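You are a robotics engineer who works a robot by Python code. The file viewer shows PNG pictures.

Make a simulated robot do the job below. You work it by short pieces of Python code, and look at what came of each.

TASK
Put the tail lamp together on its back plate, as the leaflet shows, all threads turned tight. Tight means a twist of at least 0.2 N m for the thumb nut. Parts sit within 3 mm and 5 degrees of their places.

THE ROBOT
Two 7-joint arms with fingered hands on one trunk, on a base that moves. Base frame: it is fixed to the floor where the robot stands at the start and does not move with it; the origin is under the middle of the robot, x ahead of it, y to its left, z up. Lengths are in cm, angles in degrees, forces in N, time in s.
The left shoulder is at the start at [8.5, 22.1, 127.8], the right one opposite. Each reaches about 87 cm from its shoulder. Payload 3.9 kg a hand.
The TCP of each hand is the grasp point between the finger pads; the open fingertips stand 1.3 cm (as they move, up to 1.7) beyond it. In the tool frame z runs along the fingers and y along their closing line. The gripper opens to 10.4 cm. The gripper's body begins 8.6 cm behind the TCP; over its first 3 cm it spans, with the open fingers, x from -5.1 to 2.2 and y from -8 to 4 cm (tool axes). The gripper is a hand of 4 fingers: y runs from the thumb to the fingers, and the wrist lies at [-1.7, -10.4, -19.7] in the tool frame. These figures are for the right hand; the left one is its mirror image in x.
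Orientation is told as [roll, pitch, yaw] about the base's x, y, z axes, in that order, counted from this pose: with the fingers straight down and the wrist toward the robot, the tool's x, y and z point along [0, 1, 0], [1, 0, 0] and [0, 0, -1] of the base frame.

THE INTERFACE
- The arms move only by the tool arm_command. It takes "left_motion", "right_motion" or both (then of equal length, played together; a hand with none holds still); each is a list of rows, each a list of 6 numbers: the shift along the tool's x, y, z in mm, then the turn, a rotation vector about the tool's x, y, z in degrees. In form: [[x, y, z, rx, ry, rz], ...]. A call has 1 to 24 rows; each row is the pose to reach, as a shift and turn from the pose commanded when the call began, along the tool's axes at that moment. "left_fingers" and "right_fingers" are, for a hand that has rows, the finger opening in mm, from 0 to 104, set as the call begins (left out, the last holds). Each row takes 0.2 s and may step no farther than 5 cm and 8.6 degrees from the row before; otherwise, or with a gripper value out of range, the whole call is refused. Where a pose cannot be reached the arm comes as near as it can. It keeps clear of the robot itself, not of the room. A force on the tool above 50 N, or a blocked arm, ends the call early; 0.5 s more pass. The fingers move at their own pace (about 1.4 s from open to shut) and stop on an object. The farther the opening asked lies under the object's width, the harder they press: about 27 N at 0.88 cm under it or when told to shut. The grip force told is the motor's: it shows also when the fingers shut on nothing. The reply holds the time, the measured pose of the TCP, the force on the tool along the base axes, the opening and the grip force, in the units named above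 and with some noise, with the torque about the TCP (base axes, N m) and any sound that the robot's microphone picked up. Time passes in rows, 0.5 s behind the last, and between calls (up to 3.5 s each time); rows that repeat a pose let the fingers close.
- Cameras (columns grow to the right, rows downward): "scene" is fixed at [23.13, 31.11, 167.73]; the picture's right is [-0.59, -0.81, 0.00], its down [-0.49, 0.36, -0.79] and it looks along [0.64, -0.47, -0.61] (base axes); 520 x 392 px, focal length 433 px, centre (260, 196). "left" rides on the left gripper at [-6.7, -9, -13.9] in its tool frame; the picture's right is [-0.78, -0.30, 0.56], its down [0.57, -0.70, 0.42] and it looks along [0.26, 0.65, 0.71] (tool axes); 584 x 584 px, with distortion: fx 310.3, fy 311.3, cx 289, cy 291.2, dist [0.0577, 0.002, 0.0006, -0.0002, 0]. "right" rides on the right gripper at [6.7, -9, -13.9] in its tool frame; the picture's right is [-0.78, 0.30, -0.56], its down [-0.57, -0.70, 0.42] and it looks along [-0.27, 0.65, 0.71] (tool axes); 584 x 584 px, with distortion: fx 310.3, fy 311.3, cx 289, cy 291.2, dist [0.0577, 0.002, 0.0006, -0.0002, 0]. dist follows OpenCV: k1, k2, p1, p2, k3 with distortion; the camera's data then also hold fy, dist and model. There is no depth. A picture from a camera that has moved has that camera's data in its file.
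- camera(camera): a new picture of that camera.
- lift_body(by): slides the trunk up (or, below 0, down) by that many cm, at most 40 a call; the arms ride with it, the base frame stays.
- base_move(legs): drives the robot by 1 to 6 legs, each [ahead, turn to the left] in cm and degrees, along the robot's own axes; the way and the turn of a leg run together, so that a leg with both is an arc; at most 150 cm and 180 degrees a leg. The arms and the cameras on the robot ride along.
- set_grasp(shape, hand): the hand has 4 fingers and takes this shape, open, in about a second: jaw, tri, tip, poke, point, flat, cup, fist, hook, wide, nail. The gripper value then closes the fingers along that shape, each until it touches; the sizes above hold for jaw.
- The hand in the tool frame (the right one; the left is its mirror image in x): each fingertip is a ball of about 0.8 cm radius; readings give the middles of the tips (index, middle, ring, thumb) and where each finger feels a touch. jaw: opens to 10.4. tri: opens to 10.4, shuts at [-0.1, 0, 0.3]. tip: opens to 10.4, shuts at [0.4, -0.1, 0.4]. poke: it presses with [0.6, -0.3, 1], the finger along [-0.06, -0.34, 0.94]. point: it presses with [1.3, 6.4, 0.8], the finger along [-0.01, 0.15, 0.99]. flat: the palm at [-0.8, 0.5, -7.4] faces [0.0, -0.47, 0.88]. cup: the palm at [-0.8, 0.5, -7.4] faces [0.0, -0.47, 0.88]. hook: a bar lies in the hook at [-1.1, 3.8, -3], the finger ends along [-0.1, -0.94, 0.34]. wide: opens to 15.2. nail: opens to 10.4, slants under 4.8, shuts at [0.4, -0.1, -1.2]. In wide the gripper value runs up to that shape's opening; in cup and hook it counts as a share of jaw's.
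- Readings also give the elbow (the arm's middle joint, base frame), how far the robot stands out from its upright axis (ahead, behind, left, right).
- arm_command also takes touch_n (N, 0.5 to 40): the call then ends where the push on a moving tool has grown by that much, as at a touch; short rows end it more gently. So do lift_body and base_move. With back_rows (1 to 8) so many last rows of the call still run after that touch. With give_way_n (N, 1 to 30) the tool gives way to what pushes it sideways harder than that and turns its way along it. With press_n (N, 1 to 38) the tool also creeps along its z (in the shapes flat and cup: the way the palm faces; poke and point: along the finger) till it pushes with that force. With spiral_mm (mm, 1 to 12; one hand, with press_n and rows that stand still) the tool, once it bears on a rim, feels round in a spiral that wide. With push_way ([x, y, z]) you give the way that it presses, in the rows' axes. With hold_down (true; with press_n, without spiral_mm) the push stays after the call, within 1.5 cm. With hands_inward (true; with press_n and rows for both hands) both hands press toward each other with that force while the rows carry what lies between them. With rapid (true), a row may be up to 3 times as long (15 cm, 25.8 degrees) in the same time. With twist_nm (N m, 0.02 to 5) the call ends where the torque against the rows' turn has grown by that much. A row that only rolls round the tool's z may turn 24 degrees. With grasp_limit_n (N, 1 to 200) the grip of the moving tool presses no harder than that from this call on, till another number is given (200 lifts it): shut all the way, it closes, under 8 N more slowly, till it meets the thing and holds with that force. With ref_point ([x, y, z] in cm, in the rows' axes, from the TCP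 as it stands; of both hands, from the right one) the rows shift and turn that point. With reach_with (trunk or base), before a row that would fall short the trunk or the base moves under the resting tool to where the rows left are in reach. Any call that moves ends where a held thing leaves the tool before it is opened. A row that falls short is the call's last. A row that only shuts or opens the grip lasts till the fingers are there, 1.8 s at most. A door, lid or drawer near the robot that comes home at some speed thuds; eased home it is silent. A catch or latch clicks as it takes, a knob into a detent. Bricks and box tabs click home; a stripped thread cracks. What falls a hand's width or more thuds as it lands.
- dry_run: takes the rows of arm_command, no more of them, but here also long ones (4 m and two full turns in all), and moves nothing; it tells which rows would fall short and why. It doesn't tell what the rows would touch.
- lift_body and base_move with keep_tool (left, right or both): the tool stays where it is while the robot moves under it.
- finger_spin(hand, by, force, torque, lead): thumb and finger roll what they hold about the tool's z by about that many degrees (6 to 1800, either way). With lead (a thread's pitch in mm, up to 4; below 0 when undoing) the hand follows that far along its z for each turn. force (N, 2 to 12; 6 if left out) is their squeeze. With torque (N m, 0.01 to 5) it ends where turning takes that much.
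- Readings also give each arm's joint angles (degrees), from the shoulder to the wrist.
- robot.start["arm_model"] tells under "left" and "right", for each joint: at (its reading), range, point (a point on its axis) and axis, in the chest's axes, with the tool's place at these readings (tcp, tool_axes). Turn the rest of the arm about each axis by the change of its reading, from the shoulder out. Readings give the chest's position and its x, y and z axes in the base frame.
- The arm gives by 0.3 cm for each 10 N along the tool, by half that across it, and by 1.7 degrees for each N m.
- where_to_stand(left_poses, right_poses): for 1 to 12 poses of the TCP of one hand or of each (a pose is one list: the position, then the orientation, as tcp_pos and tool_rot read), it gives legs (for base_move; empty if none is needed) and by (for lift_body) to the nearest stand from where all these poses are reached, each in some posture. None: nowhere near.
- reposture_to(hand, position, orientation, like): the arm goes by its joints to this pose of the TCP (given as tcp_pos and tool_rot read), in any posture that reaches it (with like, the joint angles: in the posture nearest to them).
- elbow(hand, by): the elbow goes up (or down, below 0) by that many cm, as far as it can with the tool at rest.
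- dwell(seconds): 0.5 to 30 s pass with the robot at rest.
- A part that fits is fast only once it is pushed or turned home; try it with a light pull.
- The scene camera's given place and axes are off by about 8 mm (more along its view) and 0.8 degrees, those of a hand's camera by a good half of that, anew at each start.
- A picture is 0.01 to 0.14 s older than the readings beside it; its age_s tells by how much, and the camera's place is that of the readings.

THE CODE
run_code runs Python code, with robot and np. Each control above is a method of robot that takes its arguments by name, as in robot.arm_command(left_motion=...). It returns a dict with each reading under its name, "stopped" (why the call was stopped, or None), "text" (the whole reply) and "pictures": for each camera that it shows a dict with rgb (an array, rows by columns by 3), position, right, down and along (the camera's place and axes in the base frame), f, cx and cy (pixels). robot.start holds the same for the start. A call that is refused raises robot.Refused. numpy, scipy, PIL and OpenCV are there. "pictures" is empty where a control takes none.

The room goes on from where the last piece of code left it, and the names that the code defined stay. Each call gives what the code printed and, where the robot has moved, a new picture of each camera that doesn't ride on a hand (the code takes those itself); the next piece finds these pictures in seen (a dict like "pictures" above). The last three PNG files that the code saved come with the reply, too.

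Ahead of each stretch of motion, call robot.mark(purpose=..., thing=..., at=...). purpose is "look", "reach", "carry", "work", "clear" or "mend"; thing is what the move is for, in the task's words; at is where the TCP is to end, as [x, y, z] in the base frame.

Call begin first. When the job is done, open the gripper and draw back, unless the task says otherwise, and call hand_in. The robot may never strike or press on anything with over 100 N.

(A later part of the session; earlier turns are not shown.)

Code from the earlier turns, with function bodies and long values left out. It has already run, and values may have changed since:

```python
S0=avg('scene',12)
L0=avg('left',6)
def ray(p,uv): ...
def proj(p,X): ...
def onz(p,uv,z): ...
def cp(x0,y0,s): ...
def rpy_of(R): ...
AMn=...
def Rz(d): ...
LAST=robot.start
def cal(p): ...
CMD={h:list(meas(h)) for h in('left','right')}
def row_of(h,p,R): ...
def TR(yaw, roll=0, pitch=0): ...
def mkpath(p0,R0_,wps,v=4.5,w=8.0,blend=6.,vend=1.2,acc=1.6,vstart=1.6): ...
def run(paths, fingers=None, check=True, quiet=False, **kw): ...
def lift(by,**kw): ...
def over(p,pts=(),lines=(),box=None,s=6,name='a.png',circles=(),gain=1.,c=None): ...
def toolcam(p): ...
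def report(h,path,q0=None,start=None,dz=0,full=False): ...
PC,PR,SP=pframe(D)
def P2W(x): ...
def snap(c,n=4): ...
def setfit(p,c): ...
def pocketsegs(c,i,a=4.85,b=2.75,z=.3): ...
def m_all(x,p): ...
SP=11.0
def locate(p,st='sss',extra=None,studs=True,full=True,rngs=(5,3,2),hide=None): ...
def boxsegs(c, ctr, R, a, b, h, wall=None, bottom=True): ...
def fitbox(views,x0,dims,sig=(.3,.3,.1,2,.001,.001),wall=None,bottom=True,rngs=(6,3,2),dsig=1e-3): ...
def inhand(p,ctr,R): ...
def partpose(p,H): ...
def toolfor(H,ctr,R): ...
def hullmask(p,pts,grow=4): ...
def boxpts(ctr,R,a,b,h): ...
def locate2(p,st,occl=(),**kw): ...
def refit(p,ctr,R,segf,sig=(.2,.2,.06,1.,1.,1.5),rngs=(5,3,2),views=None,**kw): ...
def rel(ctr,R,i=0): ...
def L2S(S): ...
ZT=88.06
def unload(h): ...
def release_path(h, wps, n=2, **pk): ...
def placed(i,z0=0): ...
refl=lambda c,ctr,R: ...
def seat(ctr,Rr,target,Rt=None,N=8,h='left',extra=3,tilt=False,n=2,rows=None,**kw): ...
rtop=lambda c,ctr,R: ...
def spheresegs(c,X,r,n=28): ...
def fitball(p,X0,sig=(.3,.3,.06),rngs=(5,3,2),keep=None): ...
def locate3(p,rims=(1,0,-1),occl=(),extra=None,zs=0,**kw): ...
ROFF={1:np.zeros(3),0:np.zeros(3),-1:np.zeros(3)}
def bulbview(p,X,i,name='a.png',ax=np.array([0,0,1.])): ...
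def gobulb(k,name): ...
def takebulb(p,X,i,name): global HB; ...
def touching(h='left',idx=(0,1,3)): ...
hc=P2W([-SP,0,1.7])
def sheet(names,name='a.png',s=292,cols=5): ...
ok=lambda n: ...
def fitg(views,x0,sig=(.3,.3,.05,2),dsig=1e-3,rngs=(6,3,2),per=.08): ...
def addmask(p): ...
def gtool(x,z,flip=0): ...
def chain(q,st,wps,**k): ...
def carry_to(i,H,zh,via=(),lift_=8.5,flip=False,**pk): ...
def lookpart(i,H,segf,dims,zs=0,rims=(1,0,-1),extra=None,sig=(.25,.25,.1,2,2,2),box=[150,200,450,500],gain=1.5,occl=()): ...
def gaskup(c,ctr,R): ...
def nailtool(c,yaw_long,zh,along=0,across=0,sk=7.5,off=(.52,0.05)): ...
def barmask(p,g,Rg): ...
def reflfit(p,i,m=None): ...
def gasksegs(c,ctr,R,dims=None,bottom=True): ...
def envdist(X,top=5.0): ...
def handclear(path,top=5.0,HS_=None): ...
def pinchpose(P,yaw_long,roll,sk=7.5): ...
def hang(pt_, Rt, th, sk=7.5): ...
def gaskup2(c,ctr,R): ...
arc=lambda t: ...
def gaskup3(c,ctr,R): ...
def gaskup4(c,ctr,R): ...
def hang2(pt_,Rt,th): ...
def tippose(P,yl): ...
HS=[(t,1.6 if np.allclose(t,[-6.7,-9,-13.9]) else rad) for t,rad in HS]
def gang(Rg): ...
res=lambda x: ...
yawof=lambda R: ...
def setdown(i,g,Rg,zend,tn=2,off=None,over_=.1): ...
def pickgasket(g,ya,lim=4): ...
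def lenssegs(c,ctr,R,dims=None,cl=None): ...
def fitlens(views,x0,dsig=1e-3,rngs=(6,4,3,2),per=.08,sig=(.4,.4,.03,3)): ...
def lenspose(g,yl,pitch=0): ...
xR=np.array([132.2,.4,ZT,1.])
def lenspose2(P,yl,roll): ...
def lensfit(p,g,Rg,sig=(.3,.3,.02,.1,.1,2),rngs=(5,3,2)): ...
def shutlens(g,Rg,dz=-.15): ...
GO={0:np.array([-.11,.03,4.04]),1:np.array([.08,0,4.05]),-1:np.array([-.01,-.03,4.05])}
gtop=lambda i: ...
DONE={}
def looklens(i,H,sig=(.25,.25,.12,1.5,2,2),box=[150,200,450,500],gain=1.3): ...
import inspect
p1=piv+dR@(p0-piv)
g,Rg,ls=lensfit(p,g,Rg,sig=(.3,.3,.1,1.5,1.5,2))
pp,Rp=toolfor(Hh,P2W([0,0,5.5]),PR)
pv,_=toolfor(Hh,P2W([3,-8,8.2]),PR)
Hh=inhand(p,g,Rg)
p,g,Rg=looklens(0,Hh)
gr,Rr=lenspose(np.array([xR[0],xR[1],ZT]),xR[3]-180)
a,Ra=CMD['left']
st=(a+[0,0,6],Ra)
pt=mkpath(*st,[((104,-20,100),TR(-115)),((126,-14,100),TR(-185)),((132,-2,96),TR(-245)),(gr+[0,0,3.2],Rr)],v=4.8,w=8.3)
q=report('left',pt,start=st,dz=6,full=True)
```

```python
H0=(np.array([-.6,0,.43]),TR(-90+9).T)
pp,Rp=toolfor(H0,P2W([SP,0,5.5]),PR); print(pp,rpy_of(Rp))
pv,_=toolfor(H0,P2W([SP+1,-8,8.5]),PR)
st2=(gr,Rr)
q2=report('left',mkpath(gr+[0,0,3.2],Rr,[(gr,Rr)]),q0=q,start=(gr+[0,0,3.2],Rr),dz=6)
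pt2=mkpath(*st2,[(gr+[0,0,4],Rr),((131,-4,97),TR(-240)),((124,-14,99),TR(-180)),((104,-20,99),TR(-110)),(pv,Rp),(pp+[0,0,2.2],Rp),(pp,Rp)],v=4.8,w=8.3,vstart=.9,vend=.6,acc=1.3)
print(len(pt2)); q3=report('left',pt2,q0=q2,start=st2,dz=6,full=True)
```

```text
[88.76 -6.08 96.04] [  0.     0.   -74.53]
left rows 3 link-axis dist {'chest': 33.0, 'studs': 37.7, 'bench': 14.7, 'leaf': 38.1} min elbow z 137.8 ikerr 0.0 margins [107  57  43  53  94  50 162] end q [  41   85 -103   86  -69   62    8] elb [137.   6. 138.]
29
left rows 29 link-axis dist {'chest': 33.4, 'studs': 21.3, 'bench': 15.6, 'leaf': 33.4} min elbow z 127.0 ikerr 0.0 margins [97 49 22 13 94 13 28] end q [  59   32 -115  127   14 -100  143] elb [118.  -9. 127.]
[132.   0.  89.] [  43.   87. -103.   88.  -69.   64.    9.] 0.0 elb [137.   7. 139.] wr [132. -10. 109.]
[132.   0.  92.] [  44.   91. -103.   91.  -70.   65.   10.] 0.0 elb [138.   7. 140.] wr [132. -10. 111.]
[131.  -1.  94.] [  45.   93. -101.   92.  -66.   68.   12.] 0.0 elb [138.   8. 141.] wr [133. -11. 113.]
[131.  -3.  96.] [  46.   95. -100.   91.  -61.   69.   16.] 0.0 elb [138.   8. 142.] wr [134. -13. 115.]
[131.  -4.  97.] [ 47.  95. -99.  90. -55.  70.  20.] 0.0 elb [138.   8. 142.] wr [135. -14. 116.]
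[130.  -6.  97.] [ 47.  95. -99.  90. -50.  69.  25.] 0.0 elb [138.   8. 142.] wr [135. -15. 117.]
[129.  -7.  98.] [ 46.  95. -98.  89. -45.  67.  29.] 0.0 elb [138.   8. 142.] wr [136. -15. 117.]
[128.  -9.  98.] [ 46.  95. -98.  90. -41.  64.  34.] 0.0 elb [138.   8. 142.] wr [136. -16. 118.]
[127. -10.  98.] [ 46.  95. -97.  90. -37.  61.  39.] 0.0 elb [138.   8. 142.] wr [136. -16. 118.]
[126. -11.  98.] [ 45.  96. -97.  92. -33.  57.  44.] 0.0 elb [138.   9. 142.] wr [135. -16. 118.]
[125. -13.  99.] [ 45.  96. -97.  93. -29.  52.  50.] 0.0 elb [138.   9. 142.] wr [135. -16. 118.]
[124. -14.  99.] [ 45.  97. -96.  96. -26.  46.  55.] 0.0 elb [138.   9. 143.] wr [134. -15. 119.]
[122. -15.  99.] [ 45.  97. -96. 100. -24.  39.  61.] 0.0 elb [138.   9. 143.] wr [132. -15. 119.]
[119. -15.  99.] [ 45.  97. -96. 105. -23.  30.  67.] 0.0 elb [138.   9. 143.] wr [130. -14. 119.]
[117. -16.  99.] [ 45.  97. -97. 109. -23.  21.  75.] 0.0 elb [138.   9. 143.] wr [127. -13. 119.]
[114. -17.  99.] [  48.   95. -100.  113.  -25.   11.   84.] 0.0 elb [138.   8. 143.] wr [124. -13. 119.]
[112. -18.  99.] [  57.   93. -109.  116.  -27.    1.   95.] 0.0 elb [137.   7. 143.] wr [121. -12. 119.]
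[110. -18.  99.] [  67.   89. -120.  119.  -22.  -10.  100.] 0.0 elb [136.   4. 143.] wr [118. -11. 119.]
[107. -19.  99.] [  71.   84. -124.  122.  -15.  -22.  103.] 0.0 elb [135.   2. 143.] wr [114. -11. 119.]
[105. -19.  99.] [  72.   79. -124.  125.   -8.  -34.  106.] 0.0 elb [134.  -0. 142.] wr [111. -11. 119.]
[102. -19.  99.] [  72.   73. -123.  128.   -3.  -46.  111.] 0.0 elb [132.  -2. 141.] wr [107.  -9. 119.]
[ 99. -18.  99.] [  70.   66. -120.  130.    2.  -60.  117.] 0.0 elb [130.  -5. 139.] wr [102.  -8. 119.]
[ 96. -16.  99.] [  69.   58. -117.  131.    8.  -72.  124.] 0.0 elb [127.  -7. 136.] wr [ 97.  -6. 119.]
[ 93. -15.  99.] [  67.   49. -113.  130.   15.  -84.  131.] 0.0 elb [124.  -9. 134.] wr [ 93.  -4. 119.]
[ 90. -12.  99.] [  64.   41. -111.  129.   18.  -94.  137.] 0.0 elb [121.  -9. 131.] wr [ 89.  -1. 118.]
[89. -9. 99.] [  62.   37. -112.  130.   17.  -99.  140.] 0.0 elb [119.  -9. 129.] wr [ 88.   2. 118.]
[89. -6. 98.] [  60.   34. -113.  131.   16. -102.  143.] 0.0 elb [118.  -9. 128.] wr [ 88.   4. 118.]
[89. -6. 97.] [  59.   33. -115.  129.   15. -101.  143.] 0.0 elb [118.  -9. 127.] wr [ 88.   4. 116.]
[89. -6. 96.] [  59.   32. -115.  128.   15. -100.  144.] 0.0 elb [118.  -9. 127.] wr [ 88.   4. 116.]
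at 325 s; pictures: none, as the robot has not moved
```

```python
pt=mkpath(*st,[((104,-19,100),TR(-130)),((126,-13,100),TR(-195)),((132,-2,96),TR(-245)),(gr+[0,0,3.2],Rr)],v=4.9,w=8.5,acc=1.8,vstart=1.9)
print(len(pt)); q=report('left',pt,start=st,dz=6)
assert len(pt)<=24
robot.mark(purpose='clear',thing='orange lens',at=[float(x) for x in st[0]])
r=run({'left':[tuple(CMD['left'])]*1},{'left':50},check=False)
r=lift(6)
pt=mkpath(*CMD['left'],[((104,-19,100),TR(-130)),((126,-13,100),TR(-195)),((132,-2,96),TR(-245)),(gr+[0,0,3.2],Rr)],v=4.9,w=8.5,acc=1.8,vstart=1.9)
p=snap('left'); cp(p,[100,150,584,550],2.2) if False else None
robot.mark(purpose='reach',thing='red lens',at=[float(x) for x in gr+[0,0,3.2]])
r=run({'left':pt})
p1=p
p=snap('left'); g,Rg,ls=lensfit(p,np.array([xR[0],xR[1],ZT]),Rz(xR[3]-180),sig=(.6,.6,.02,.1,.1,4),rngs=(12,7,3,2)); print(g,yawof(Rg)); over(p,lines=ls,box=[0,0,584,584],s=1.8,gain=1.3)
over(p1,lines=[],box=[0,0,584,584],s=1.8,name='b')
```

```text
25
left rows 25 link-axis dist {'chest': 34.5, 'studs': 23.1, 'bench': 17.9, 'leaf': 33.1} min elbow z 129.4 ikerr 0.0 margins [86 40 12 10 95 10 30] end q [  49   90 -109   91  -68   63    9] elb [137.   7. 141.]
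Traceback (most recent call last):
  File "code209", line 3, in <module>
    assert len(pt)<=24
           ^^^^^^^^^^^
AssertionError
at 325 s; pictures: none, as the robot has not moved
```

```python
WP=[((102,-18,100),TR(-130)),((124,-13,100),TR(-190)),((131.5,-2,96),TR(-243)),(gr+[0,0,3.2],Rr)]; PK=dict(v=4.95,w=8.55,acc=2.2,vstart=2.2,vend=1.6)
pt=mkpath(*st,WP,**PK)
print(len(pt)); q=report('left',pt,start=st,dz=6)
assert len(pt)<=24
robot.mark(purpose='clear',thing='orange lens',at=[float(x) for x in st[0]])
r=run({'left':[tuple(CMD['left'])]*1},{'left':50},check=False)
r=lift(6)
pt=mkpath(*CMD['left'],WP,**PK)
p1=snap('left')
robot.mark(purpose='reach',thing='red lens',at=[float(x) for x in gr+[0,0,3.2]])
r=run({'left':pt})
p=snap('left'); g,Rg,ls=lensfit(p,np.array([xR[0],xR[1],ZT]),Rz(xR[3]-180),sig=(.6,.6,.02,.1,.1,4),rngs=(12,7,3,2)); print(g,yawof(Rg)); over(p,lines=ls,box=[0,0,584,584],s=1.8,gain=1.3)
over(p1,lines=[],box=[0,0,584,584],s=1.8,name='b')
```

```text
24
left rows 24 link-axis dist {'chest': 34.5, 'studs': 23.0, 'bench': 17.9, 'leaf': 33.5} min elbow z 129.5 ikerr 0.0 margins [86 41 12 10 95 11 30] end q [  50   90 -110   91  -68   63    9] elb [137.   7. 141.]
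t 326.0 stopped: None base [88.52, 25.73, -93.2] chest [88.37, 25.82, 133.67]
  left [77.76, -7.49, 95.08] [-0.1, -2.4, -74.5] F [0.3, -1.1, 2.9] T [0.07, 0.09, 0.0] gap 4.94 gf 0.0 q [67.6, 13.7, -104.9, 117.3, 31.3, -107.1, 143.7] elb [107.43, -10.51, 122.45]
  + left_mean force [0.37, 0.21, 1.32]
  + left_touch [None, None, None, [-0.62, -2.79, -0.33]]
  + right_mean force [0.22, 0.03, -0.02]
  + left joints allow a turn about the tool's z of [240.0, -30.0]
  err [ 0.15 -0.08  0.21] [0.12 0.12 0.07]
t 327.3 stopped: None base [88.52, 25.73, -93.2] chest [88.44, 25.89, 139.7]
  left [77.74, -7.4, 101.01] [0.1, -2.8, -74.5] F [-0.3, 0.0, -0.9] T [0.01, 0.0, -0.01] gap 5.02 gf 0.1 q [67.6, 13.3, -105.1, 117.0, 31.3, -107.5, 143.7] elb [107.21, -10.46, 128.37]
  right [41.48, -24.02, 108.56] [-0.1, -0.1, -104.0] F [-0.9, 0.0, 0.3] T [0.0, -0.01, -0.01] gap 3.28 gf 0.0 q [93.4, 100.4, -123.7, 99.0, -102.4, 22.9, -140.7] elb [38.49, 13.64, 148.92]
left hand would fall short: row 23, 24 (row 23: the arm would meet the robot's body; short by 0.1 cm and 30.0 degrees; another posture of the arm reaches the last pose; with reach_with the robot looks for a place from which the rows are in reach)
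left fingertips at the last pose, as now bent (base frame): [[132.1, 3.8, 92.8], [130.7, -0.1, 96.4], [128.9, -0.8, 97.2], [132.4, -2.8, 92.9]]
Traceback (most recent call last):
  File "code210", line 11, in <module>
    r=run({'left':pt})
  File "code16", line 46, in run
    if 'fall short' in t: print(t); raise RuntimeError('short')
                                    ^^^^^^^^^^^^^^^^^^^^^^^^^^^
RuntimeError: short
at 327 s; pictures: scene
```

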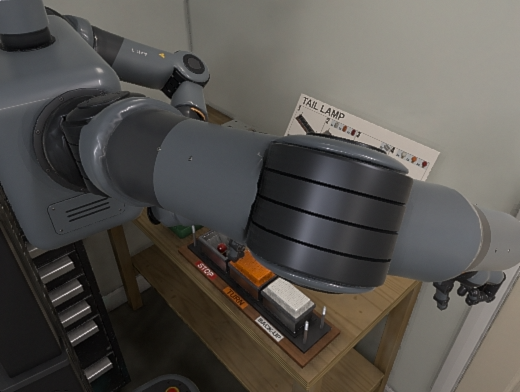

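```python
def dry(h,pt,full=False):
    t=robot.dry_run(**{h+'_motion':[row_of(h,p,R) for p,R in pt]})['text']; print(t if full else t.split('\n')[0][:330]); return 'fall short' not in t
def sub(pt,n=24):
    idx=np.unique(np.round(np.linspace(0,len(pt)-1,n)).astype(int)); return [pt[i] for i in idx]
for W in ([((104,-20,100),TR(-115)),((126,-14,100),TR(-185)),((132,-2,96),TR(-245)),(gr+[0,0,3.2],Rr)],
          [((104,-20,100),TR(-105)),((126,-14,100),TR(-175)),((132,-2,96),TR(-245)),(gr+[0,0,3.2],Rr)],
          [((104,-22,100),TR(-90)),((130,-18,100),TR(-150)),((134,-6,97),TR(-235)),(gr+[0,0,3.2],Rr)],
          [((104,-22,100),TR(-90)),((130,-18,100),TR(-150)),((134,-6,97),TR(-215)),(gr+[0,0,3.2],TR(-230))],
          [((104,-22,100),TR(-90)),((130,-18,100),TR(-150)),((134,-6,97),TR(-215)),(gr+[0,0,3.2],TR(-245))],
          ):
    pt=mkpath(*CMD['left'],W,**PK); report('left',pt); dry('left',sub(pt))
print(robot.where_to_stand(left_poses=[[*map(float,gr),0,0,100.]])['text'])
print(robot.where_to_stand(left_poses=[[*map(float,lenspose(np.array([xR[0],xR[1],ZT]),xR[3])[0]),0,0,-80.]])['text'])
print(AMn['left']['rng'])
```

```text
left rows 25 link-axis dist {'chest': 34.5, 'studs': 23.0, 'bench': 17.9, 'leaf': 33.6} min elbow z 129.6 ikerr 0.0 margins [89 41 14 11 93 11 30] end q [  44   90 -102   91  -70   65   10] elb [138.   7. 140.]
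left hand would fall short: row 23, 24 (row 23: the arm would meet the robot's body; short by 0.1 cm and 30.0 degrees; another posture of the arm reaches the last pose; with reach_with the robot looks for a place from which the rows are in reach)
left rows 26 link-axis dist {'chest': 34.4, 'studs': 23.0, 'bench': 17.9, 'leaf': 34.2} min elbow z 129.5 ikerr 0.0 margins [90 41 15 11 91 10 30] end q [ 36  90 -92  91 -72  67  11] elb [138.   8. 140.]
left hand would fall short: row 23, 24 (row 23: the arm would meet the robot's body; short by 0.2 cm and 31.0 degrees; another posture of the arm reaches the last pose; with reach_with the robot looks for a place from which the rows are in reach)
left rows 28 link-axis dist {'chest': 34.2, 'studs': 23.0, 'bench': 17.9, 'leaf': 33.3} min elbow z 129.3 ikerr 0.0 margins [84 41 19 12 87 10 29] end q [ 24  90 -78  91 -76  71  11] elb [138.  10. 138.]
left hand would fall short: row 23, 24 (row 23: the arm would meet the robot's body; short by 0.2 cm and 29.0 degrees; another posture of the arm reaches the last pose; with reach_with the robot looks for a place from which the rows are in reach)
left rows 24 link-axis dist {'chest': 33.4, 'studs': 23.0, 'bench': 17.9, 'leaf': 33.2} min elbow z 129.3 ikerr 0.0 margins [ 83  41  19  13 108  10  29] end q [ 17  92 -76  87 -55  64  20] elb [139.  12. 139.]
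every row is in reach
left rows 26 link-axis dist {'chest': 34.0, 'studs': 23.0, 'bench': 17.9, 'leaf': 33.2} min elbow z 129.3 ikerr 0.0 margins [84 41 19 12 97 10 29] end q [ 21  91 -76  88 -66  68  16] elb [139.  11. 139.]
every row is in reach
legs: []
by: 0.0
legs: []
by: 0.0
[[ -66.  170.]
 [ -23.  147.]
 [-147.  147.]
 [   2.  144.]
 [-164.  164.]
 [-115.  115.]
 [-172.  172.]]
at 327 s; pictures: scene
```

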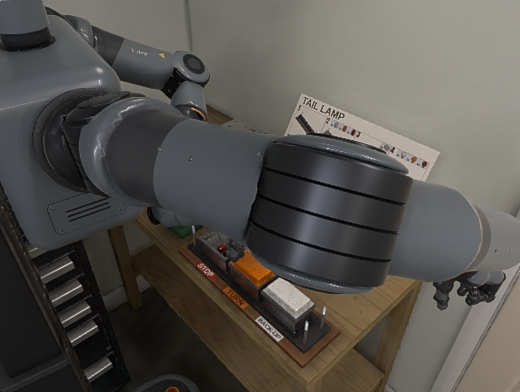

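```python
gu,Ru=lenspose(np.array([xR[0],xR[1],ZT]),xR[3]); print(gu,rpy_of(Ru))
for W in ([((100,-19,100),TR(-78)),((122,-12,97),TR(-80)),(gu+[0,0,3.2],Ru),(gu,Ru)],
          [((100,-19,100),TR(-90)),((124,-14,97),TR(-100)),((133,-4,94),TR(-90)),(gu+[0,0,3.2],Ru),(gu,Ru)],
          [((90,-14,100.5),TR(-75)),((104,-14,96),TR(-78)),((122,-6,94),TR(-80)),(gu+[0,0,3.2],Ru),(gu,Ru)],
          ):
    pt=mkpath(*CMD['left'],W,**PK); report('left',pt,full=(W[0][0][0]==100 and W[1][0][0]==122)); dry('left',sub(pt))
```

```text
[132.72   0.34  88.56] [  0.   0. -80.]
left rows 16 link-axis dist {'chest': 16.0, 'studs': 22.9, 'bench': 15.7, 'leaf': 36.6} min elbow z 129.1 ikerr 0.8 margins [98 40 11 10 98  9  1] end q [  41   96 -132  104  -64  -41  171] elb [139.  11. 142.]
[ 80.  -8. 101.] [  68.   18. -106.  120.   30. -105.  143.] 0.0 elb [109. -11. 129.] wr [ 78.   3. 120.]
[ 83. -10. 101.] [  69.   26. -108.  124.   27. -101.  141.] 0.0 elb [113. -11. 131.] wr [ 82.   1. 120.]
[ 88. -12. 101.] [  70.   36. -111.  128.   24.  -95.  139.] 0.0 elb [118. -11. 133.] wr [ 87.  -1. 120.]
[ 92. -15. 100.] [  71.   45. -113.  130.   20.  -88.  136.] 0.0 elb [122. -10. 135.] wr [ 91.  -4. 120.]
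[ 96. -17. 100.] [  72.   54. -116.  131.   17.  -81.  133.] 0.0 elb [126.  -8. 137.] wr [ 95.  -6. 120.]
[101. -18. 100.] [  72.   63. -119.  132.   12.  -73.  130.] 0.0 elb [129.  -6. 139.] wr [100.  -7. 119.]
[105. -17.  99.] [  71.   72. -123.  133.    5.  -67.  129.] 0.0 elb [132.  -3. 140.] wr [105.  -7. 119.]
[110. -16.  99.] [  69.   80. -127.  134.   -2.  -61.  128.] 0.0 elb [135.   1. 141.] wr [109.  -5. 118.]
[114. -14.  98.] [  66.   88. -129.  133.  -10.  -54.  129.] 0.0 elb [137.   4. 143.] wr [114.  -4. 118.]
[119. -13.  97.] [  64.   95. -131.  130.  -18.  -47.  131.] 0.0 elb [138.   8. 144.] wr [118.  -2. 117.]
[123. -11.  96.] [  60.  101. -132.  127.  -29.  -40.  136.] 0.0 elb [138.  11. 145.] wr [122.  -0. 116.]
[126.  -8.  95.] [  56.  104. -133.  123.  -41.  -37.  145.] 0.0 elb [138.  12. 145.] wr [126.   3. 115.]
[129.  -4.  94.] [  52.  105. -134.  118.  -53.  -36.  157.] 0.0 elb [138.  13. 146.] wr [129.   6. 113.]
[132.  -1.  92.] [  49.  105. -135.  113.  -64.  -37.  167.] 0.0 elb [139.  13. 145.] wr [131.  10. 112.]
[133.   0.  90.] [  46.  100. -135.  108.  -66.  -40.  171.] 0.6 elb [139.  12. 143.] wr [133.  11. 110.]
[133.   0.  89.] [  42.   97. -132.  105.  -65.  -41.  171.] 0.8 elb [139.  11. 142.] wr [133.  11. 108.]
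every row is in reach
left rows 17 link-axis dist {'chest': 16.0, 'studs': 23.0, 'bench': 15.7, 'leaf': 35.9} min elbow z 129.3 ikerr 1.6 margins [95 38 15 12 84 10  1] end q [  38   97 -128  105  -64  -40  171] elb [139.  12. 142.]
every row is in reach
left rows 15 link-axis dist {'chest': 16.0, 'studs': 20.4, 'bench': 15.7, 'leaf': 38.2} min elbow z 129.1 ikerr 1.1 margins [100  40   5  11  98   9   1] end q [  44   96 -135  104  -64  -41  171] elb [139.  11. 142.]
every row is in reach
at 327 s; pictures: scene
```

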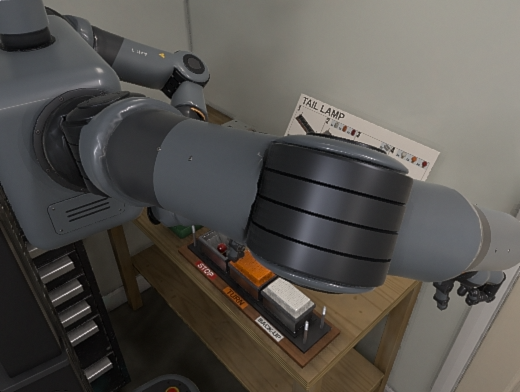

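```python
print(HS)
import re
names=sorted([n for n in globals() if re.fullmatch(r'L\d+',n)],key=lambda s:int(s[1:]))
for n in names:
    c=cal(globals()[n]); X=np.array([132.2,.4,89]); d=X-c['position']
    if d@np.array(c['along'])>0:
        u=np.array(proj(globals()[n],X)).ravel()
        if 0<u[0]<584 and 0<u[1]<584: print(n,u.round(0),np.linalg.norm(d).round(0),end=' | ')
print(names[-1])
```

```text
[(array([-2.5, -8. , -8.6]), 0.0), (array([ -2.5,  -8. , -12.9]), 0.0), (array([-2.5, -2. , -8.6]), 0.0), (array([ -2.5,  -2. , -12.9]), 0.0), (array([-2.5,  4. , -8.6]), 0.0), (array([ -2.5,   4. , -12.9]), 0.0), (array([ 5.1, -8. , -8.6]), 0.0), (array([  5.1,  -8. , -12.9]), 0.0), (array([ 5.1, -2. , -8.6]), 0.0), (array([  5.1,  -2. , -12.9]), 0.0), (array([ 5.1,  4. , -8.6]), 0.0), (array([  5.1,   4. , -12.9]), 0.0), (array([-2. , -3. , -3.5]), 0.0), (array([-2. ,  3. , -3.5]), 0.0), (array([-2. ,  5. , -3.5]), 0.0), (array([ 4. , -3. , -3.5]), 0.0), (array([ 4. ,  3. , -3.5]), 0.0), (array([ 4. ,  5. , -3.5]), 0.0), (array([  1.7, -10.4, -19.7]), 5.0), (array([ -6.7,  -9. , -13.9]), 1.6), (array([  1.,  -7., -15.]), 4.5), (array([ 0. , -5.5, -3. ]), 1.2)]
L0 [328.  96.] 96.0 | L61 [ 12. 374.] 70.0 | L62 [ 11. 317.] 68.0 | L63 [  9. 315.] 69.0 | L64 [ 19. 319.] 69.0 | L65 [ 19. 319.] 69.0 | L97 [  4. 547.] 57.0 | L106
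at 327 s; pictures: none, as the robot has not moved
```

```python
L107=p1
o,Rt=toolcam(p1)
lines=[]
for y in range(0,9): lines.append(np.array([o+Rt@np.array([-1.0,y,z]) for z in np.linspace(-9,1,11)]))
for z in range(-9,2): lines.append(np.array([o+Rt@np.array([-1.0,y,z]) for y in np.linspace(0,8,9)]))
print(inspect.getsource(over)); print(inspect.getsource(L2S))
over(p1,lines=lines,box=[150,190,330,370],s=6,gain=1.5)
g0=np.array([xR[0],xR[1],ZT]); 
over(L0,lines=[],box=[280,50,400,150],s=9,name='b')
print(LAST['left_fingertips'])
```

```text
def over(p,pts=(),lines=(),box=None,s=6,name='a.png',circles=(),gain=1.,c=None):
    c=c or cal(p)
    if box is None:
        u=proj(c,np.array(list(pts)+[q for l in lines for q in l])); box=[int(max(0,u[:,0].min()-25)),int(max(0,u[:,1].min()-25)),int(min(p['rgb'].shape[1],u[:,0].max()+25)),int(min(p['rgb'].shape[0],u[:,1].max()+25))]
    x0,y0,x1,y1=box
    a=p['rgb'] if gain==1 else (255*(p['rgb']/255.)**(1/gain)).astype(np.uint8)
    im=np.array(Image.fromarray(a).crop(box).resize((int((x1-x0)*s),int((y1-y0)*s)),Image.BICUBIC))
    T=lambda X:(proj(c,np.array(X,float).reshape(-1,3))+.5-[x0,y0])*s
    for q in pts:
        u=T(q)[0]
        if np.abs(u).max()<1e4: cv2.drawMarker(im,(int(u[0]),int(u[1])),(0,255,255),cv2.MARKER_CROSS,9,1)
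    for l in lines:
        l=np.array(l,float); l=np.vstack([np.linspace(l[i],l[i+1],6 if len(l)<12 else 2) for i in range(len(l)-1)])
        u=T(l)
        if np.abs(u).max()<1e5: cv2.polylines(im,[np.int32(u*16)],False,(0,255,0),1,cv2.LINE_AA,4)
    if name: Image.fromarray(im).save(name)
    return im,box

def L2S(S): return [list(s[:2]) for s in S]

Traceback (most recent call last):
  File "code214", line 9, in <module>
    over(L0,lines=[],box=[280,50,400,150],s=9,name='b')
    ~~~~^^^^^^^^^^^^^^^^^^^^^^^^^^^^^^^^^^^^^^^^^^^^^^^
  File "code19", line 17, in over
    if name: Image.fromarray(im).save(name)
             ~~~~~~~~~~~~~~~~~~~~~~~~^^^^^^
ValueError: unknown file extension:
at 327 s; pictures: a.png
```

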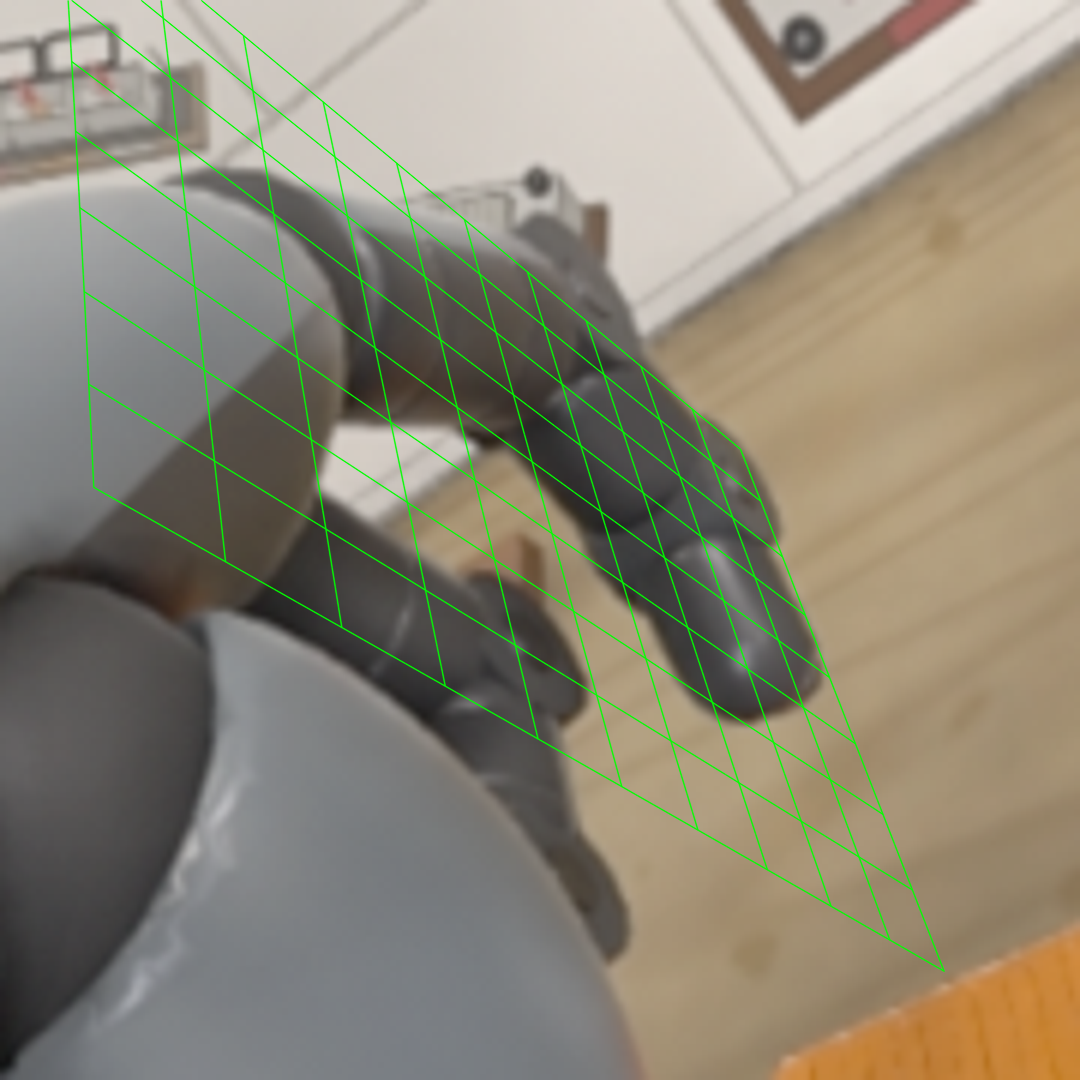

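```python
S0=robot.start['pictures']['scene'] if 'S0' not in globals() else S0
hc=np.mean([hH1[:2],hH2[:2],hH3[:2],hH4[:2]],0); hy=np.degrees(np.arctan2(*(np.add(hH1[:2],hH2[:2])-np.add(hH3[:2],hH4[:2]))[::-1])); print(hc,hy)
def boxl(c,R,a,b,z0,z1):
    P=[np.array(c)+R@[sx*a,sy*b,0] for sx,sy in((1,1),(-1,1),(-1,-1),(1,-1),(1,1))]
    return [[q+[0,0,z] for q in P] for z in (z0,z1)]
ls=boxl(np.r_[hc,ZT],Rz(hy),20,4.2,0,5.38)+boxl(g0,Rz(xR[3]),4.8,2.7,.7,.7)
over(L0,lines=ls,box=[290,60,390,130],s=11,name='a.png')
over(L0,lines=[],box=[290,60,390,130],s=11,name='b.png')
try:
    u=proj(cal(S0),g0[None])[0]; print(u); b=[int(u[0]-45),int(u[1]-45),int(u[0]+55),int(u[1]+35)]
    over(S0,lines=ls,box=b,s=10,name='c.png')
except Exception as e: print(e)
```

```text
Traceback (most recent call last):
  File "code215", line 2, in <module>
    hc=np.mean([hH1[:2],hH2[:2],hH3[:2],hH4[:2]],0); hy=np.degrees(np.arctan2(*(np.add(hH1[:2],hH2[:2])-np.add(hH3[:2],hH4[:2]))[::-1])); print(hc,hy)
                ^^^
NameError: name 'hH1' is not defined
at 327 s; pictures: none, as the robot has not moved
```

```python
hH1,hH2,hH3,hH4=np.array([[133.6,-6.27],[128.5,-6.9],[137.72,-43.34],[132.6,-44.1]])
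hc=np.mean([hH1,hH2,hH3,hH4],0); hy=np.degrees(np.arctan2(*((hH1+hH2)-(hH3+hH4))[::-1])); print(hc,hy)
def boxl(c,R,a,b,z0,z1):
    P=[np.array(c)+R@[sx*a,sy*b,0] for sx,sy in((1,1),(-1,1),(-1,-1),(1,-1),(1,1))]
    return [[q+[0,0,z] for q in P] for z in (z0,z1)]
ls=boxl(np.r_[hc,ZT],Rz(hy),20,4.2,0,5.38)+boxl(g0,Rz(xR[3]),4.8,2.7,.7,.7)
over(L0,lines=ls,box=[290,60,390,130],s=11,name='a.png')
over(L0,lines=[],box=[290,60,390,130],s=11,name='b.png')
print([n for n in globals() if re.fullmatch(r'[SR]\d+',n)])
try:
    u=proj(cal(S0),g0[None])[0]; print(u); b=[int(u[0]-45),int(u[1]-45),int(u[0]+55),int(u[1]+35)]
    over(S0,lines=ls,box=b,s=10,name='c.png')
except Exception as e: print(e)
```

```text
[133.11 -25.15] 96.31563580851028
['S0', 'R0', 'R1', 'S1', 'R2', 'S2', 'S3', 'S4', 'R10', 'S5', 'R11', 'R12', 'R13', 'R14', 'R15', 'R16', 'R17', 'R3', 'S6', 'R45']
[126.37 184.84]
at 327 s; pictures: a.png, b.png, c.png
```

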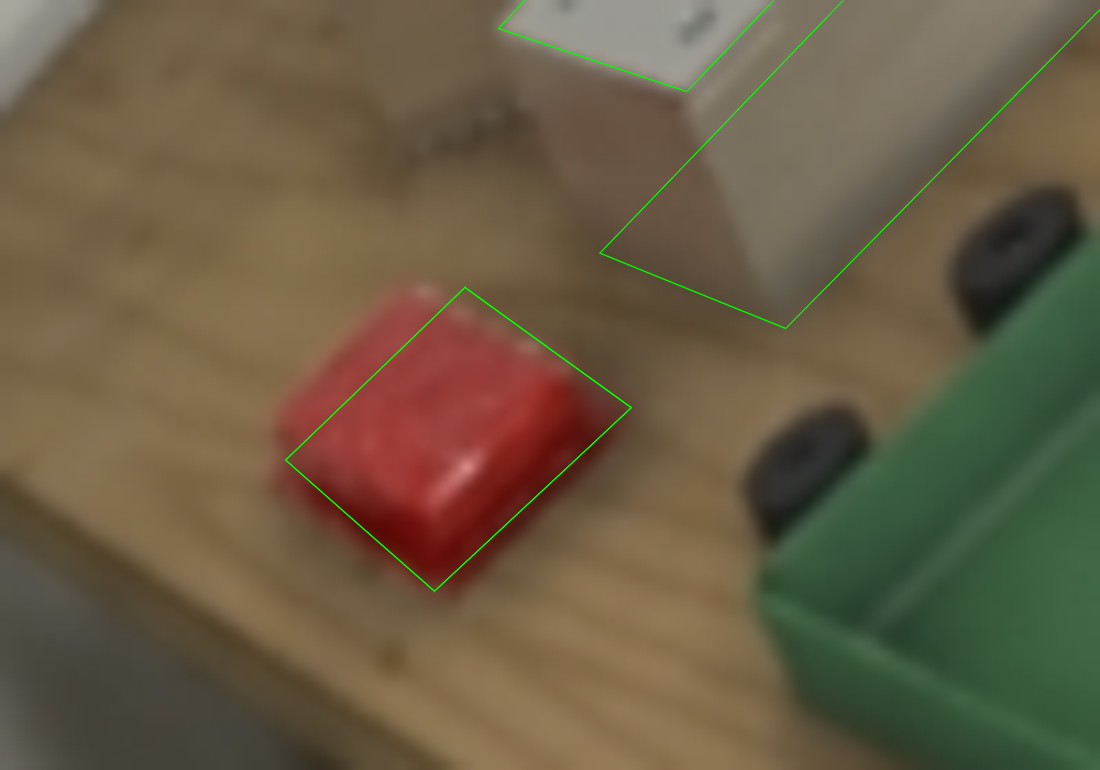

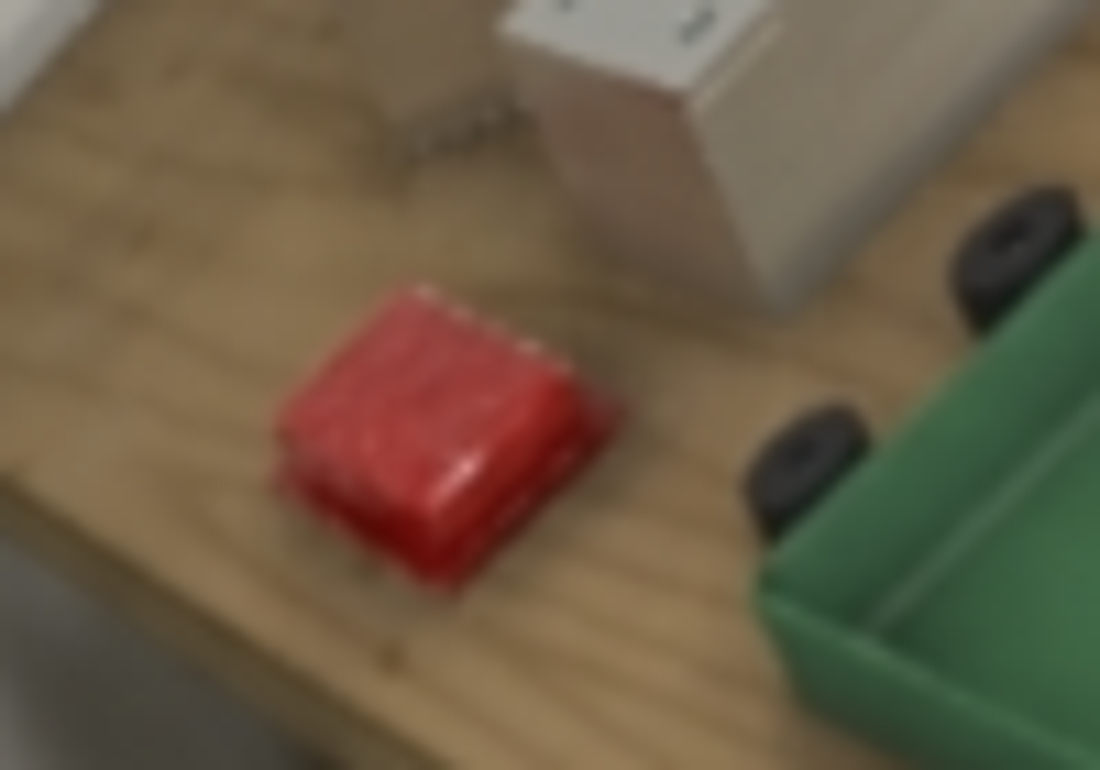

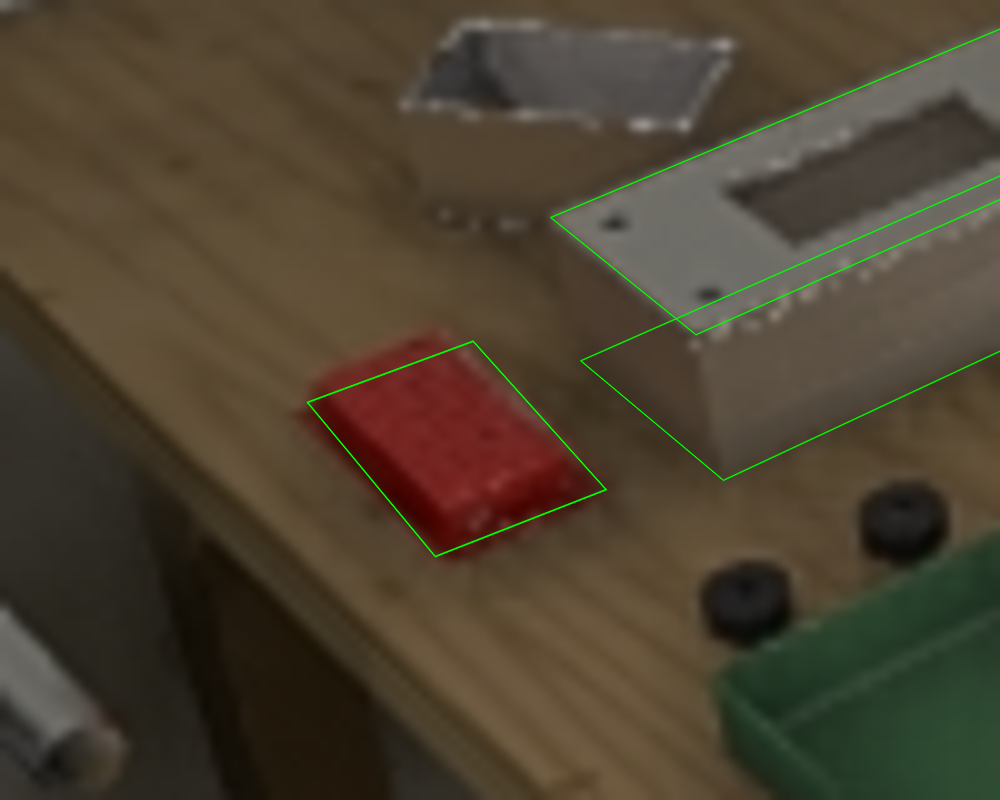

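```python
f=cp(290,60,11); print('edge L0',onz(L0,f(0,470),ZT),onz(L0,f(470,770),ZT))
f=cp(81,139,10); print('edge S0',onz(S0,f(0,270),ZT),onz(S0,f(560,800),ZT))
o,Rt=toolcam(p1); f=cp(150,190,6)
for nm,uv in (('tip',(742,648)),('dip',(680,520)),('pip',(540,335)),('dipcap',(735,478)),('pipcap',(578,280))):
    v=Rt.T@ray(p1,f(*uv)); c=Rt.T@(p1['position']-o)
    print(nm,[(c+v*(x-c[0])/v[0]).round(1) for x in (-1,-1.3,-1.9,-2.2)])
print(p1['tips'])
Rd=TR(-92); tipI=np.array([-1.2,5.9,.3])
gd=np.array([131.3,.5-3.35,ZT+1.55])-Rd@tipI; print(gd)
W=[((100,-18,100),TR(-80)),((120,-8,98),TR(-88)),(gd+[0,0,4.5],Rd),(gd,Rd),(gd+[0,.7,0],Rd)]
g2,R2_=lenspose(np.array([132.1,3.0,ZT]),-6); W+=[(g2,R2_)]
pt=mkpath(*CMD['left'],W,**PK); report('left',pt,full=True); dry('left',sub(pt),True)
```

```text
edge L0 [147.58   7.86  88.06] [120.66   4.97  88.06]
edge S0 [156.24   8.74  88.06] [119.57   4.58  88.06]
tip [array([-1. ,  2.7, -1.4]), array([-1.3,  2.1, -2.1]), array([-1.9,  0.9, -3.4]), array([-2.2,  0.3, -4. ])]
dip [array([-1. ,  4.3, -1.7]), array([-1.3,  3.6, -2.4]), array([-1.9,  2.2, -3.7]), array([-2.2,  1.5, -4.3])]
pip [array([-1. ,  6. , -3.4]), array([-1.3,  5.2, -3.9]), array([-1.9,  3.6, -5. ]), array([-2.2,  2.8, -5.6])]
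dipcap [array([-1. ,  6.3,  0. ]), array([-1.3,  5.5, -0.7]), array([-1.9,  3.9, -2.2]), array([-2.2,  3.1, -2.9])]
pipcap [array([-1. ,  8.1, -2.1]), array([-1.3,  7.2, -2.7]), array([-1.9,  5.4, -4. ]), array([-2.2,  4.5, -4.6])]
[[-0.97, 3.17, -0.98], [1.09, -0.4, -4.61], [3.02, -0.77, -5.4], [-0.05, -3.29, -1.09]]
[132.71   3.    89.91]
left rows 16 link-axis dist {'chest': 14.8, 'studs': 22.9, 'bench': 16.5, 'leaf': 37.9} min elbow z 129.2 ikerr 3.0 margins [97 33  6  7 78  9  1] end q [  39   97 -131  103  -75  -41  171] elb [139.  12. 142.]
[ 80.  -8. 101.] [  68.   18. -106.  120.   30. -105.  143.] 0.0 elb [109. -11. 129.] wr [ 79.   3. 120.]
[ 84. -10. 101.] [  69.   27. -109.  125.   27. -101.  141.] 0.0 elb [114. -11. 131.] wr [ 83.   1. 120.]
[ 88. -12. 101.] [  70.   37. -112.  129.   23.  -94.  139.] 0.0 elb [118. -11. 133.] wr [ 87.  -1. 120.]
[ 93. -14. 100.] [  71.   47. -115.  132.   18.  -87.  136.] 0.0 elb [123. -10. 135.] wr [ 92.  -4. 120.]
[ 97. -16. 100.] [  72.   57. -118.  133.   14.  -78.  132.] 0.0 elb [127.  -8. 138.] wr [ 97.  -6. 120.]
[102. -16. 100.] [  72.   67. -123.  134.    7.  -71.  129.] 0.0 elb [131.  -5. 140.] wr [102.  -6. 119.]
[107. -15.  99.] [  70.   77. -128.  136.   -3.  -64.  128.] 0.0 elb [134.  -1. 141.] wr [107.  -4. 119.]
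[111. -12.  99.] [  68.   86. -132.  137.  -13.  -57.  127.] 0.0 elb [136.   4. 143.] wr [112.  -2. 119.]
[116. -10.  98.] [  65.   96. -135.  135.  -24.  -48.  128.] 0.0 elb [138.   8. 144.] wr [117.   0. 118.]
[120.  -8.  98.] [  62.  104. -137.  132.  -36.  -39.  133.] 0.0 elb [138.  12. 146.] wr [121.   3. 117.]
[124.  -5.  97.] [  59.  110. -138.  127.  -52.  -33.  143.] 0.0 elb [138.  15. 147.] wr [125.   6. 117.]
[127.  -2.  96.] [  57.  113. -138.  121.  -69.  -29.  158.] 0.0 elb [138.  16. 148.] wr [129.   9. 116.]
[131.   2.  95.] [  55.  114. -139.  114.  -85.  -30.  171.] 1.1 elb [138.  17. 148.] wr [133.  12. 115.]
[133.   3.  91.] [  51.  104. -141.  106.  -85.  -38.  171.] 3.0 elb [139.  13. 145.] wr [135.  13. 111.]
[133.   3.  89.] [  44.   99. -137.  104.  -79.  -42.  171.] 2.5 elb [139.  12. 143.] wr [134.  14. 109.]
[133.   3.  89.] [  39.   98. -132.  103.  -75.  -42.  171.] 2.0 elb [139.  12. 142.] wr [134.  13. 108.]
every row is in reach
left fingertips at the last pose, as now bent (base frame): [[131.8, -0.4, 89.6], [133.7, 3.3, 93.2], [135.6, 3.7, 94.0], [132.3, 6.1, 89.7]]
at 327 s; pictures: scene
```

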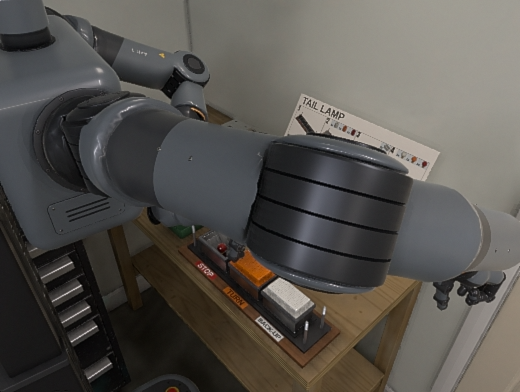

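```python
for yw in (-85,-95,-105,-115,-125):
  for via in (((100,-18,100),(120,-8,98)),((104,-22,100),(130,-14,98.5))):
    Rd=TR(yw); gd=np.array([131.3,.5-3.35,ZT+1.55])-Rd@tipI
    g2,R2_=lenspose(np.array([132.1,2.7,ZT]),yw+81)
    W=[(via[0],TR(-80)),(via[1],TR(yw)),(gd+[0,0,4.5],Rd),(gd,Rd),(g2,R2_)]
    pt=mkpath(*CMD['left'],W,**PK); print(yw,end=' '); report('left',pt)
```

```text
-85 left rows 16 link-axis dist {'chest': 14.9, 'studs': 23.0, 'bench': 16.4, 'leaf': 37.9} min elbow z 129.1 ikerr 1.8 margins [97 34  4  6 87  9  1] end q [  41   96 -135  103  -72  -42  171] elb [139.  11. 142.]
-85 left rows 18 link-axis dist {'chest': 14.9, 'studs': 22.9, 'bench': 16.4, 'leaf': 33.9} min elbow z 129.2 ikerr 1.6 margins [96 33  9 13 87  9  1] end q [  39   97 -131  104  -72  -41  171] elb [139.  12. 142.]
-95 left rows 16 link-axis dist {'chest': 15.2, 'studs': 23.0, 'bench': 16.2, 'leaf': 37.9} min elbow z 129.1 ikerr 4.4 margins [97 33  7  7 70  9  1] end q [  44   97 -135  100  -84  -39  171] elb [139.  11. 142.]
-95 left rows 18 link-axis dist {'chest': 15.2, 'studs': 22.9, 'bench': 16.2, 'leaf': 33.9} min elbow z 129.2 ikerr 4.9 margins [96 33 19 13 69  9  1] end q [  35   98 -125  101  -85  -37  171] elb [139.  12. 142.]
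-105 left rows 16 link-axis dist {'chest': 15.7, 'studs': 22.9, 'bench': 15.9, 'leaf': 37.8} min elbow z 129.2 ikerr 8.8 margins [97 32  7  8 53  9  1] end q [  50   95 -139   97  -95  -38  171] elb [138.  10. 142.]
-105 left rows 18 link-axis dist {'chest': 15.7, 'studs': 22.9, 'bench': 15.9, 'leaf': 33.8} min elbow z 129.2 ikerr 16.1 margins [75 33 20 13 42  9  1] end q [  23  100 -107   99 -101  -32  171] elb [139.  14. 142.]
-115 left rows 17 link-axis dist {'chest': 16.5, 'studs': 23.0, 'bench': 15.6, 'leaf': 37.9} min elbow z 129.1 ikerr 14.0 margins [80 33 12  8 35  9  1] end q [  47   97 -133   95 -110  -35  171] elb [138.  11. 143.]
-115 left rows 18 link-axis dist {'chest': 16.6, 'studs': 22.9, 'bench': 15.7, 'leaf': 33.8} min elbow z 129.2 ikerr 33.2 margins [44 32  1 13 18  9  1] end q [  20  100 -100   97 -118  -29  171] elb [139.  14. 143.]
-125 left rows 17 link-axis dist {'chest': 17.5, 'studs': 22.9, 'bench': 15.4, 'leaf': 37.7} min elbow z 129.2 ikerr 20.6 margins [63 32 10  9 12  9  1] end q [  53   95 -136   94 -121  -35  171] elb [138.  10. 143.]
-125 left rows 18 link-axis dist {'chest': 17.3, 'studs': 22.9, 'bench': 15.2, 'leaf': 33.8} min elbow z 129.2 ikerr 0.0 margins [  5  41  20  13 114   9  29] end q [-54  58   0  93 -48  29  74] elb [134.  34. 132.]
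at 327 s; pictures: none, as the robot has not moved
```

```python
for yw in (-65,-72,-80,-88):
    via=((102,-19,100),(124,-10,98.5))
    Rd=TR(yw); gd=np.array([132.1,.5-3.35,ZT+1.55])-Rd@tipI
    g2,R2_=lenspose(np.array([132.1,2.7,ZT]),yw+81)
    W=[(via[0],TR(-76)),(via[1],TR(yw)),(gd+[0,0,4.5],Rd),(gd,Rd),(g2,R2_)]
    pt=mkpath(*CMD['left'],W,**PK); print(yw,end=' '); report('left',pt); dry('left',sub(pt))
```

```text
-65 left rows 17 link-axis dist {'chest': 14.7, 'studs': 23.0, 'bench': 17.1, 'leaf': 36.7} min elbow z 129.1 ikerr 0.6 margins [ 98  37   5   7 113   9   1] end q [  42   94 -138  110  -49  -50  171] elb [139.  11. 141.]
every row is in reach
-72 left rows 17 link-axis dist {'chest': 14.7, 'studs': 23.0, 'bench': 16.8, 'leaf': 36.7} min elbow z 129.1 ikerr 0.8 margins [ 98  35   5   7 104   9   1] end q [  42   95 -138  108  -57  -47  171] elb [139.  11. 142.]
every row is in reach
-80 left rows 17 link-axis dist {'chest': 14.8, 'studs': 23.0, 'bench': 16.6, 'leaf': 36.7} min elbow z 129.1 ikerr 1.2 margins [98 34  5  8 93  9  1] end q [  41   96 -135  105  -66  -44  171] elb [139.  11. 142.]
every row is in reach
-88 left rows 17 link-axis dist {'chest': 14.9, 'studs': 23.0, 'bench': 16.4, 'leaf': 36.8} min elbow z 129.1 ikerr 2.6 margins [98 32  7  8 80  9  1] end q [  39   97 -131  103  -76  -41  171] elb [139.  12. 142.]
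every row is in reach
at 327 s; pictures: scene
```

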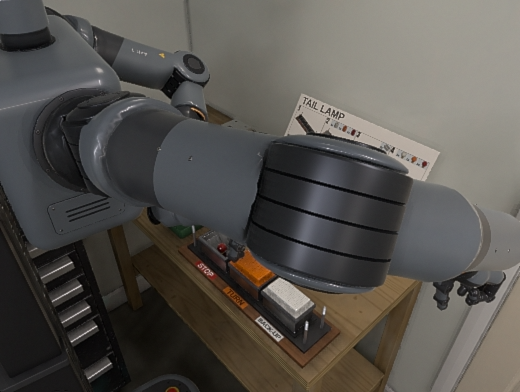

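```python
Rd=TR(-80); gd=np.array([132.1,.5-3.35,ZT+1.55])-Rd@tipI; print(gd)
W=[((102,-18,100),TR(-76)),((124,-7,98.5),Rd),(gd+[-1,-.8,7],Rd),(gd+[0,0,3.0],Rd)]
pt=mkpath(*CMD['left'],W,v=4.8,vend=1.0); report('left',pt); print(np.array([p_+R_@tipI for p_,R_ in pt]).round(1)[-8:])
robot.mark(purpose='reach',thing='red lens',at=[float(x) for x in gd+[0,0,3.0]])
r=run({'left':pt},{'left':104})
p=snap('left'); L108=p; g,Rg,ls=lensfit(p,np.array([132.0,.5,ZT]),Rz(1),sig=(.6,.6,.02,.1,.1,4),rngs=(12,7,3,2)); print(g,yawof(Rg),LAST['left_fingertips'])
over(p,lines=ls+boxl(np.r_[hc,ZT],Rz(hy),20,4.2,0,5.38),box=[60,60,500,500],s=2.4,gain=1.3)
```

```text
[132.26   3.17  89.91]
left rows 17 link-axis dist {'chest': 18.4, 'studs': 23.0, 'bench': 20.8, 'leaf': 37.7} min elbow z 128.9 ikerr 0.3 margins [98 28  2  6 91  8  1] end q [  52  107 -144  113  -70  -40  171] elb [138.  15. 146.]
[[116.2 -16.9  98.7]
 [120.3 -14.8  98.4]
 [123.9 -12.1  98. ]
 [127.1  -8.8  97.5]
 [129.7  -5.5  96.9]
 [131.3  -3.5  95.4]
 [131.9  -3.   93.5]
 [132.1  -2.8  92.6]]
t 331.2 stopped: None base [88.52, 25.73, -93.2] chest [88.37, 25.81, 139.83]
  left [132.25, 3.1, 93.01] [0.3, -0.2, -80.1] F [-1.1, 0.1, 0.0] T [0.02, 0.03, 0.02] gap 9.19 gf 0.0 q [37.4, 108.0, -128.6, 113.8, -70.3, -39.8, 170.6] elb [138.92, 14.76, 146.12]
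  + left joints allow a turn about the tool's z of [0.0, -60.0]
  err [ 0.05 -0.03  0.09] [-0.06 -0.28 -0.01]
  fit n=86 inl=73 med=0.35 x [0.234, 0.122, -0.012, 0.025, 0.001, 4.11] sd [0.01, 0.01, 0.02, 0.1, 0.1, 0.26]
[132.23   0.62  88.05] 5.1104929877574765 [[-1.16, 5.79, 0.27], [1.09, -0.4, -4.61], [3.02, -0.77, -5.4], [0.02, -6.04, 0.12]]
at 331 s; pictures: scene, a.png
```

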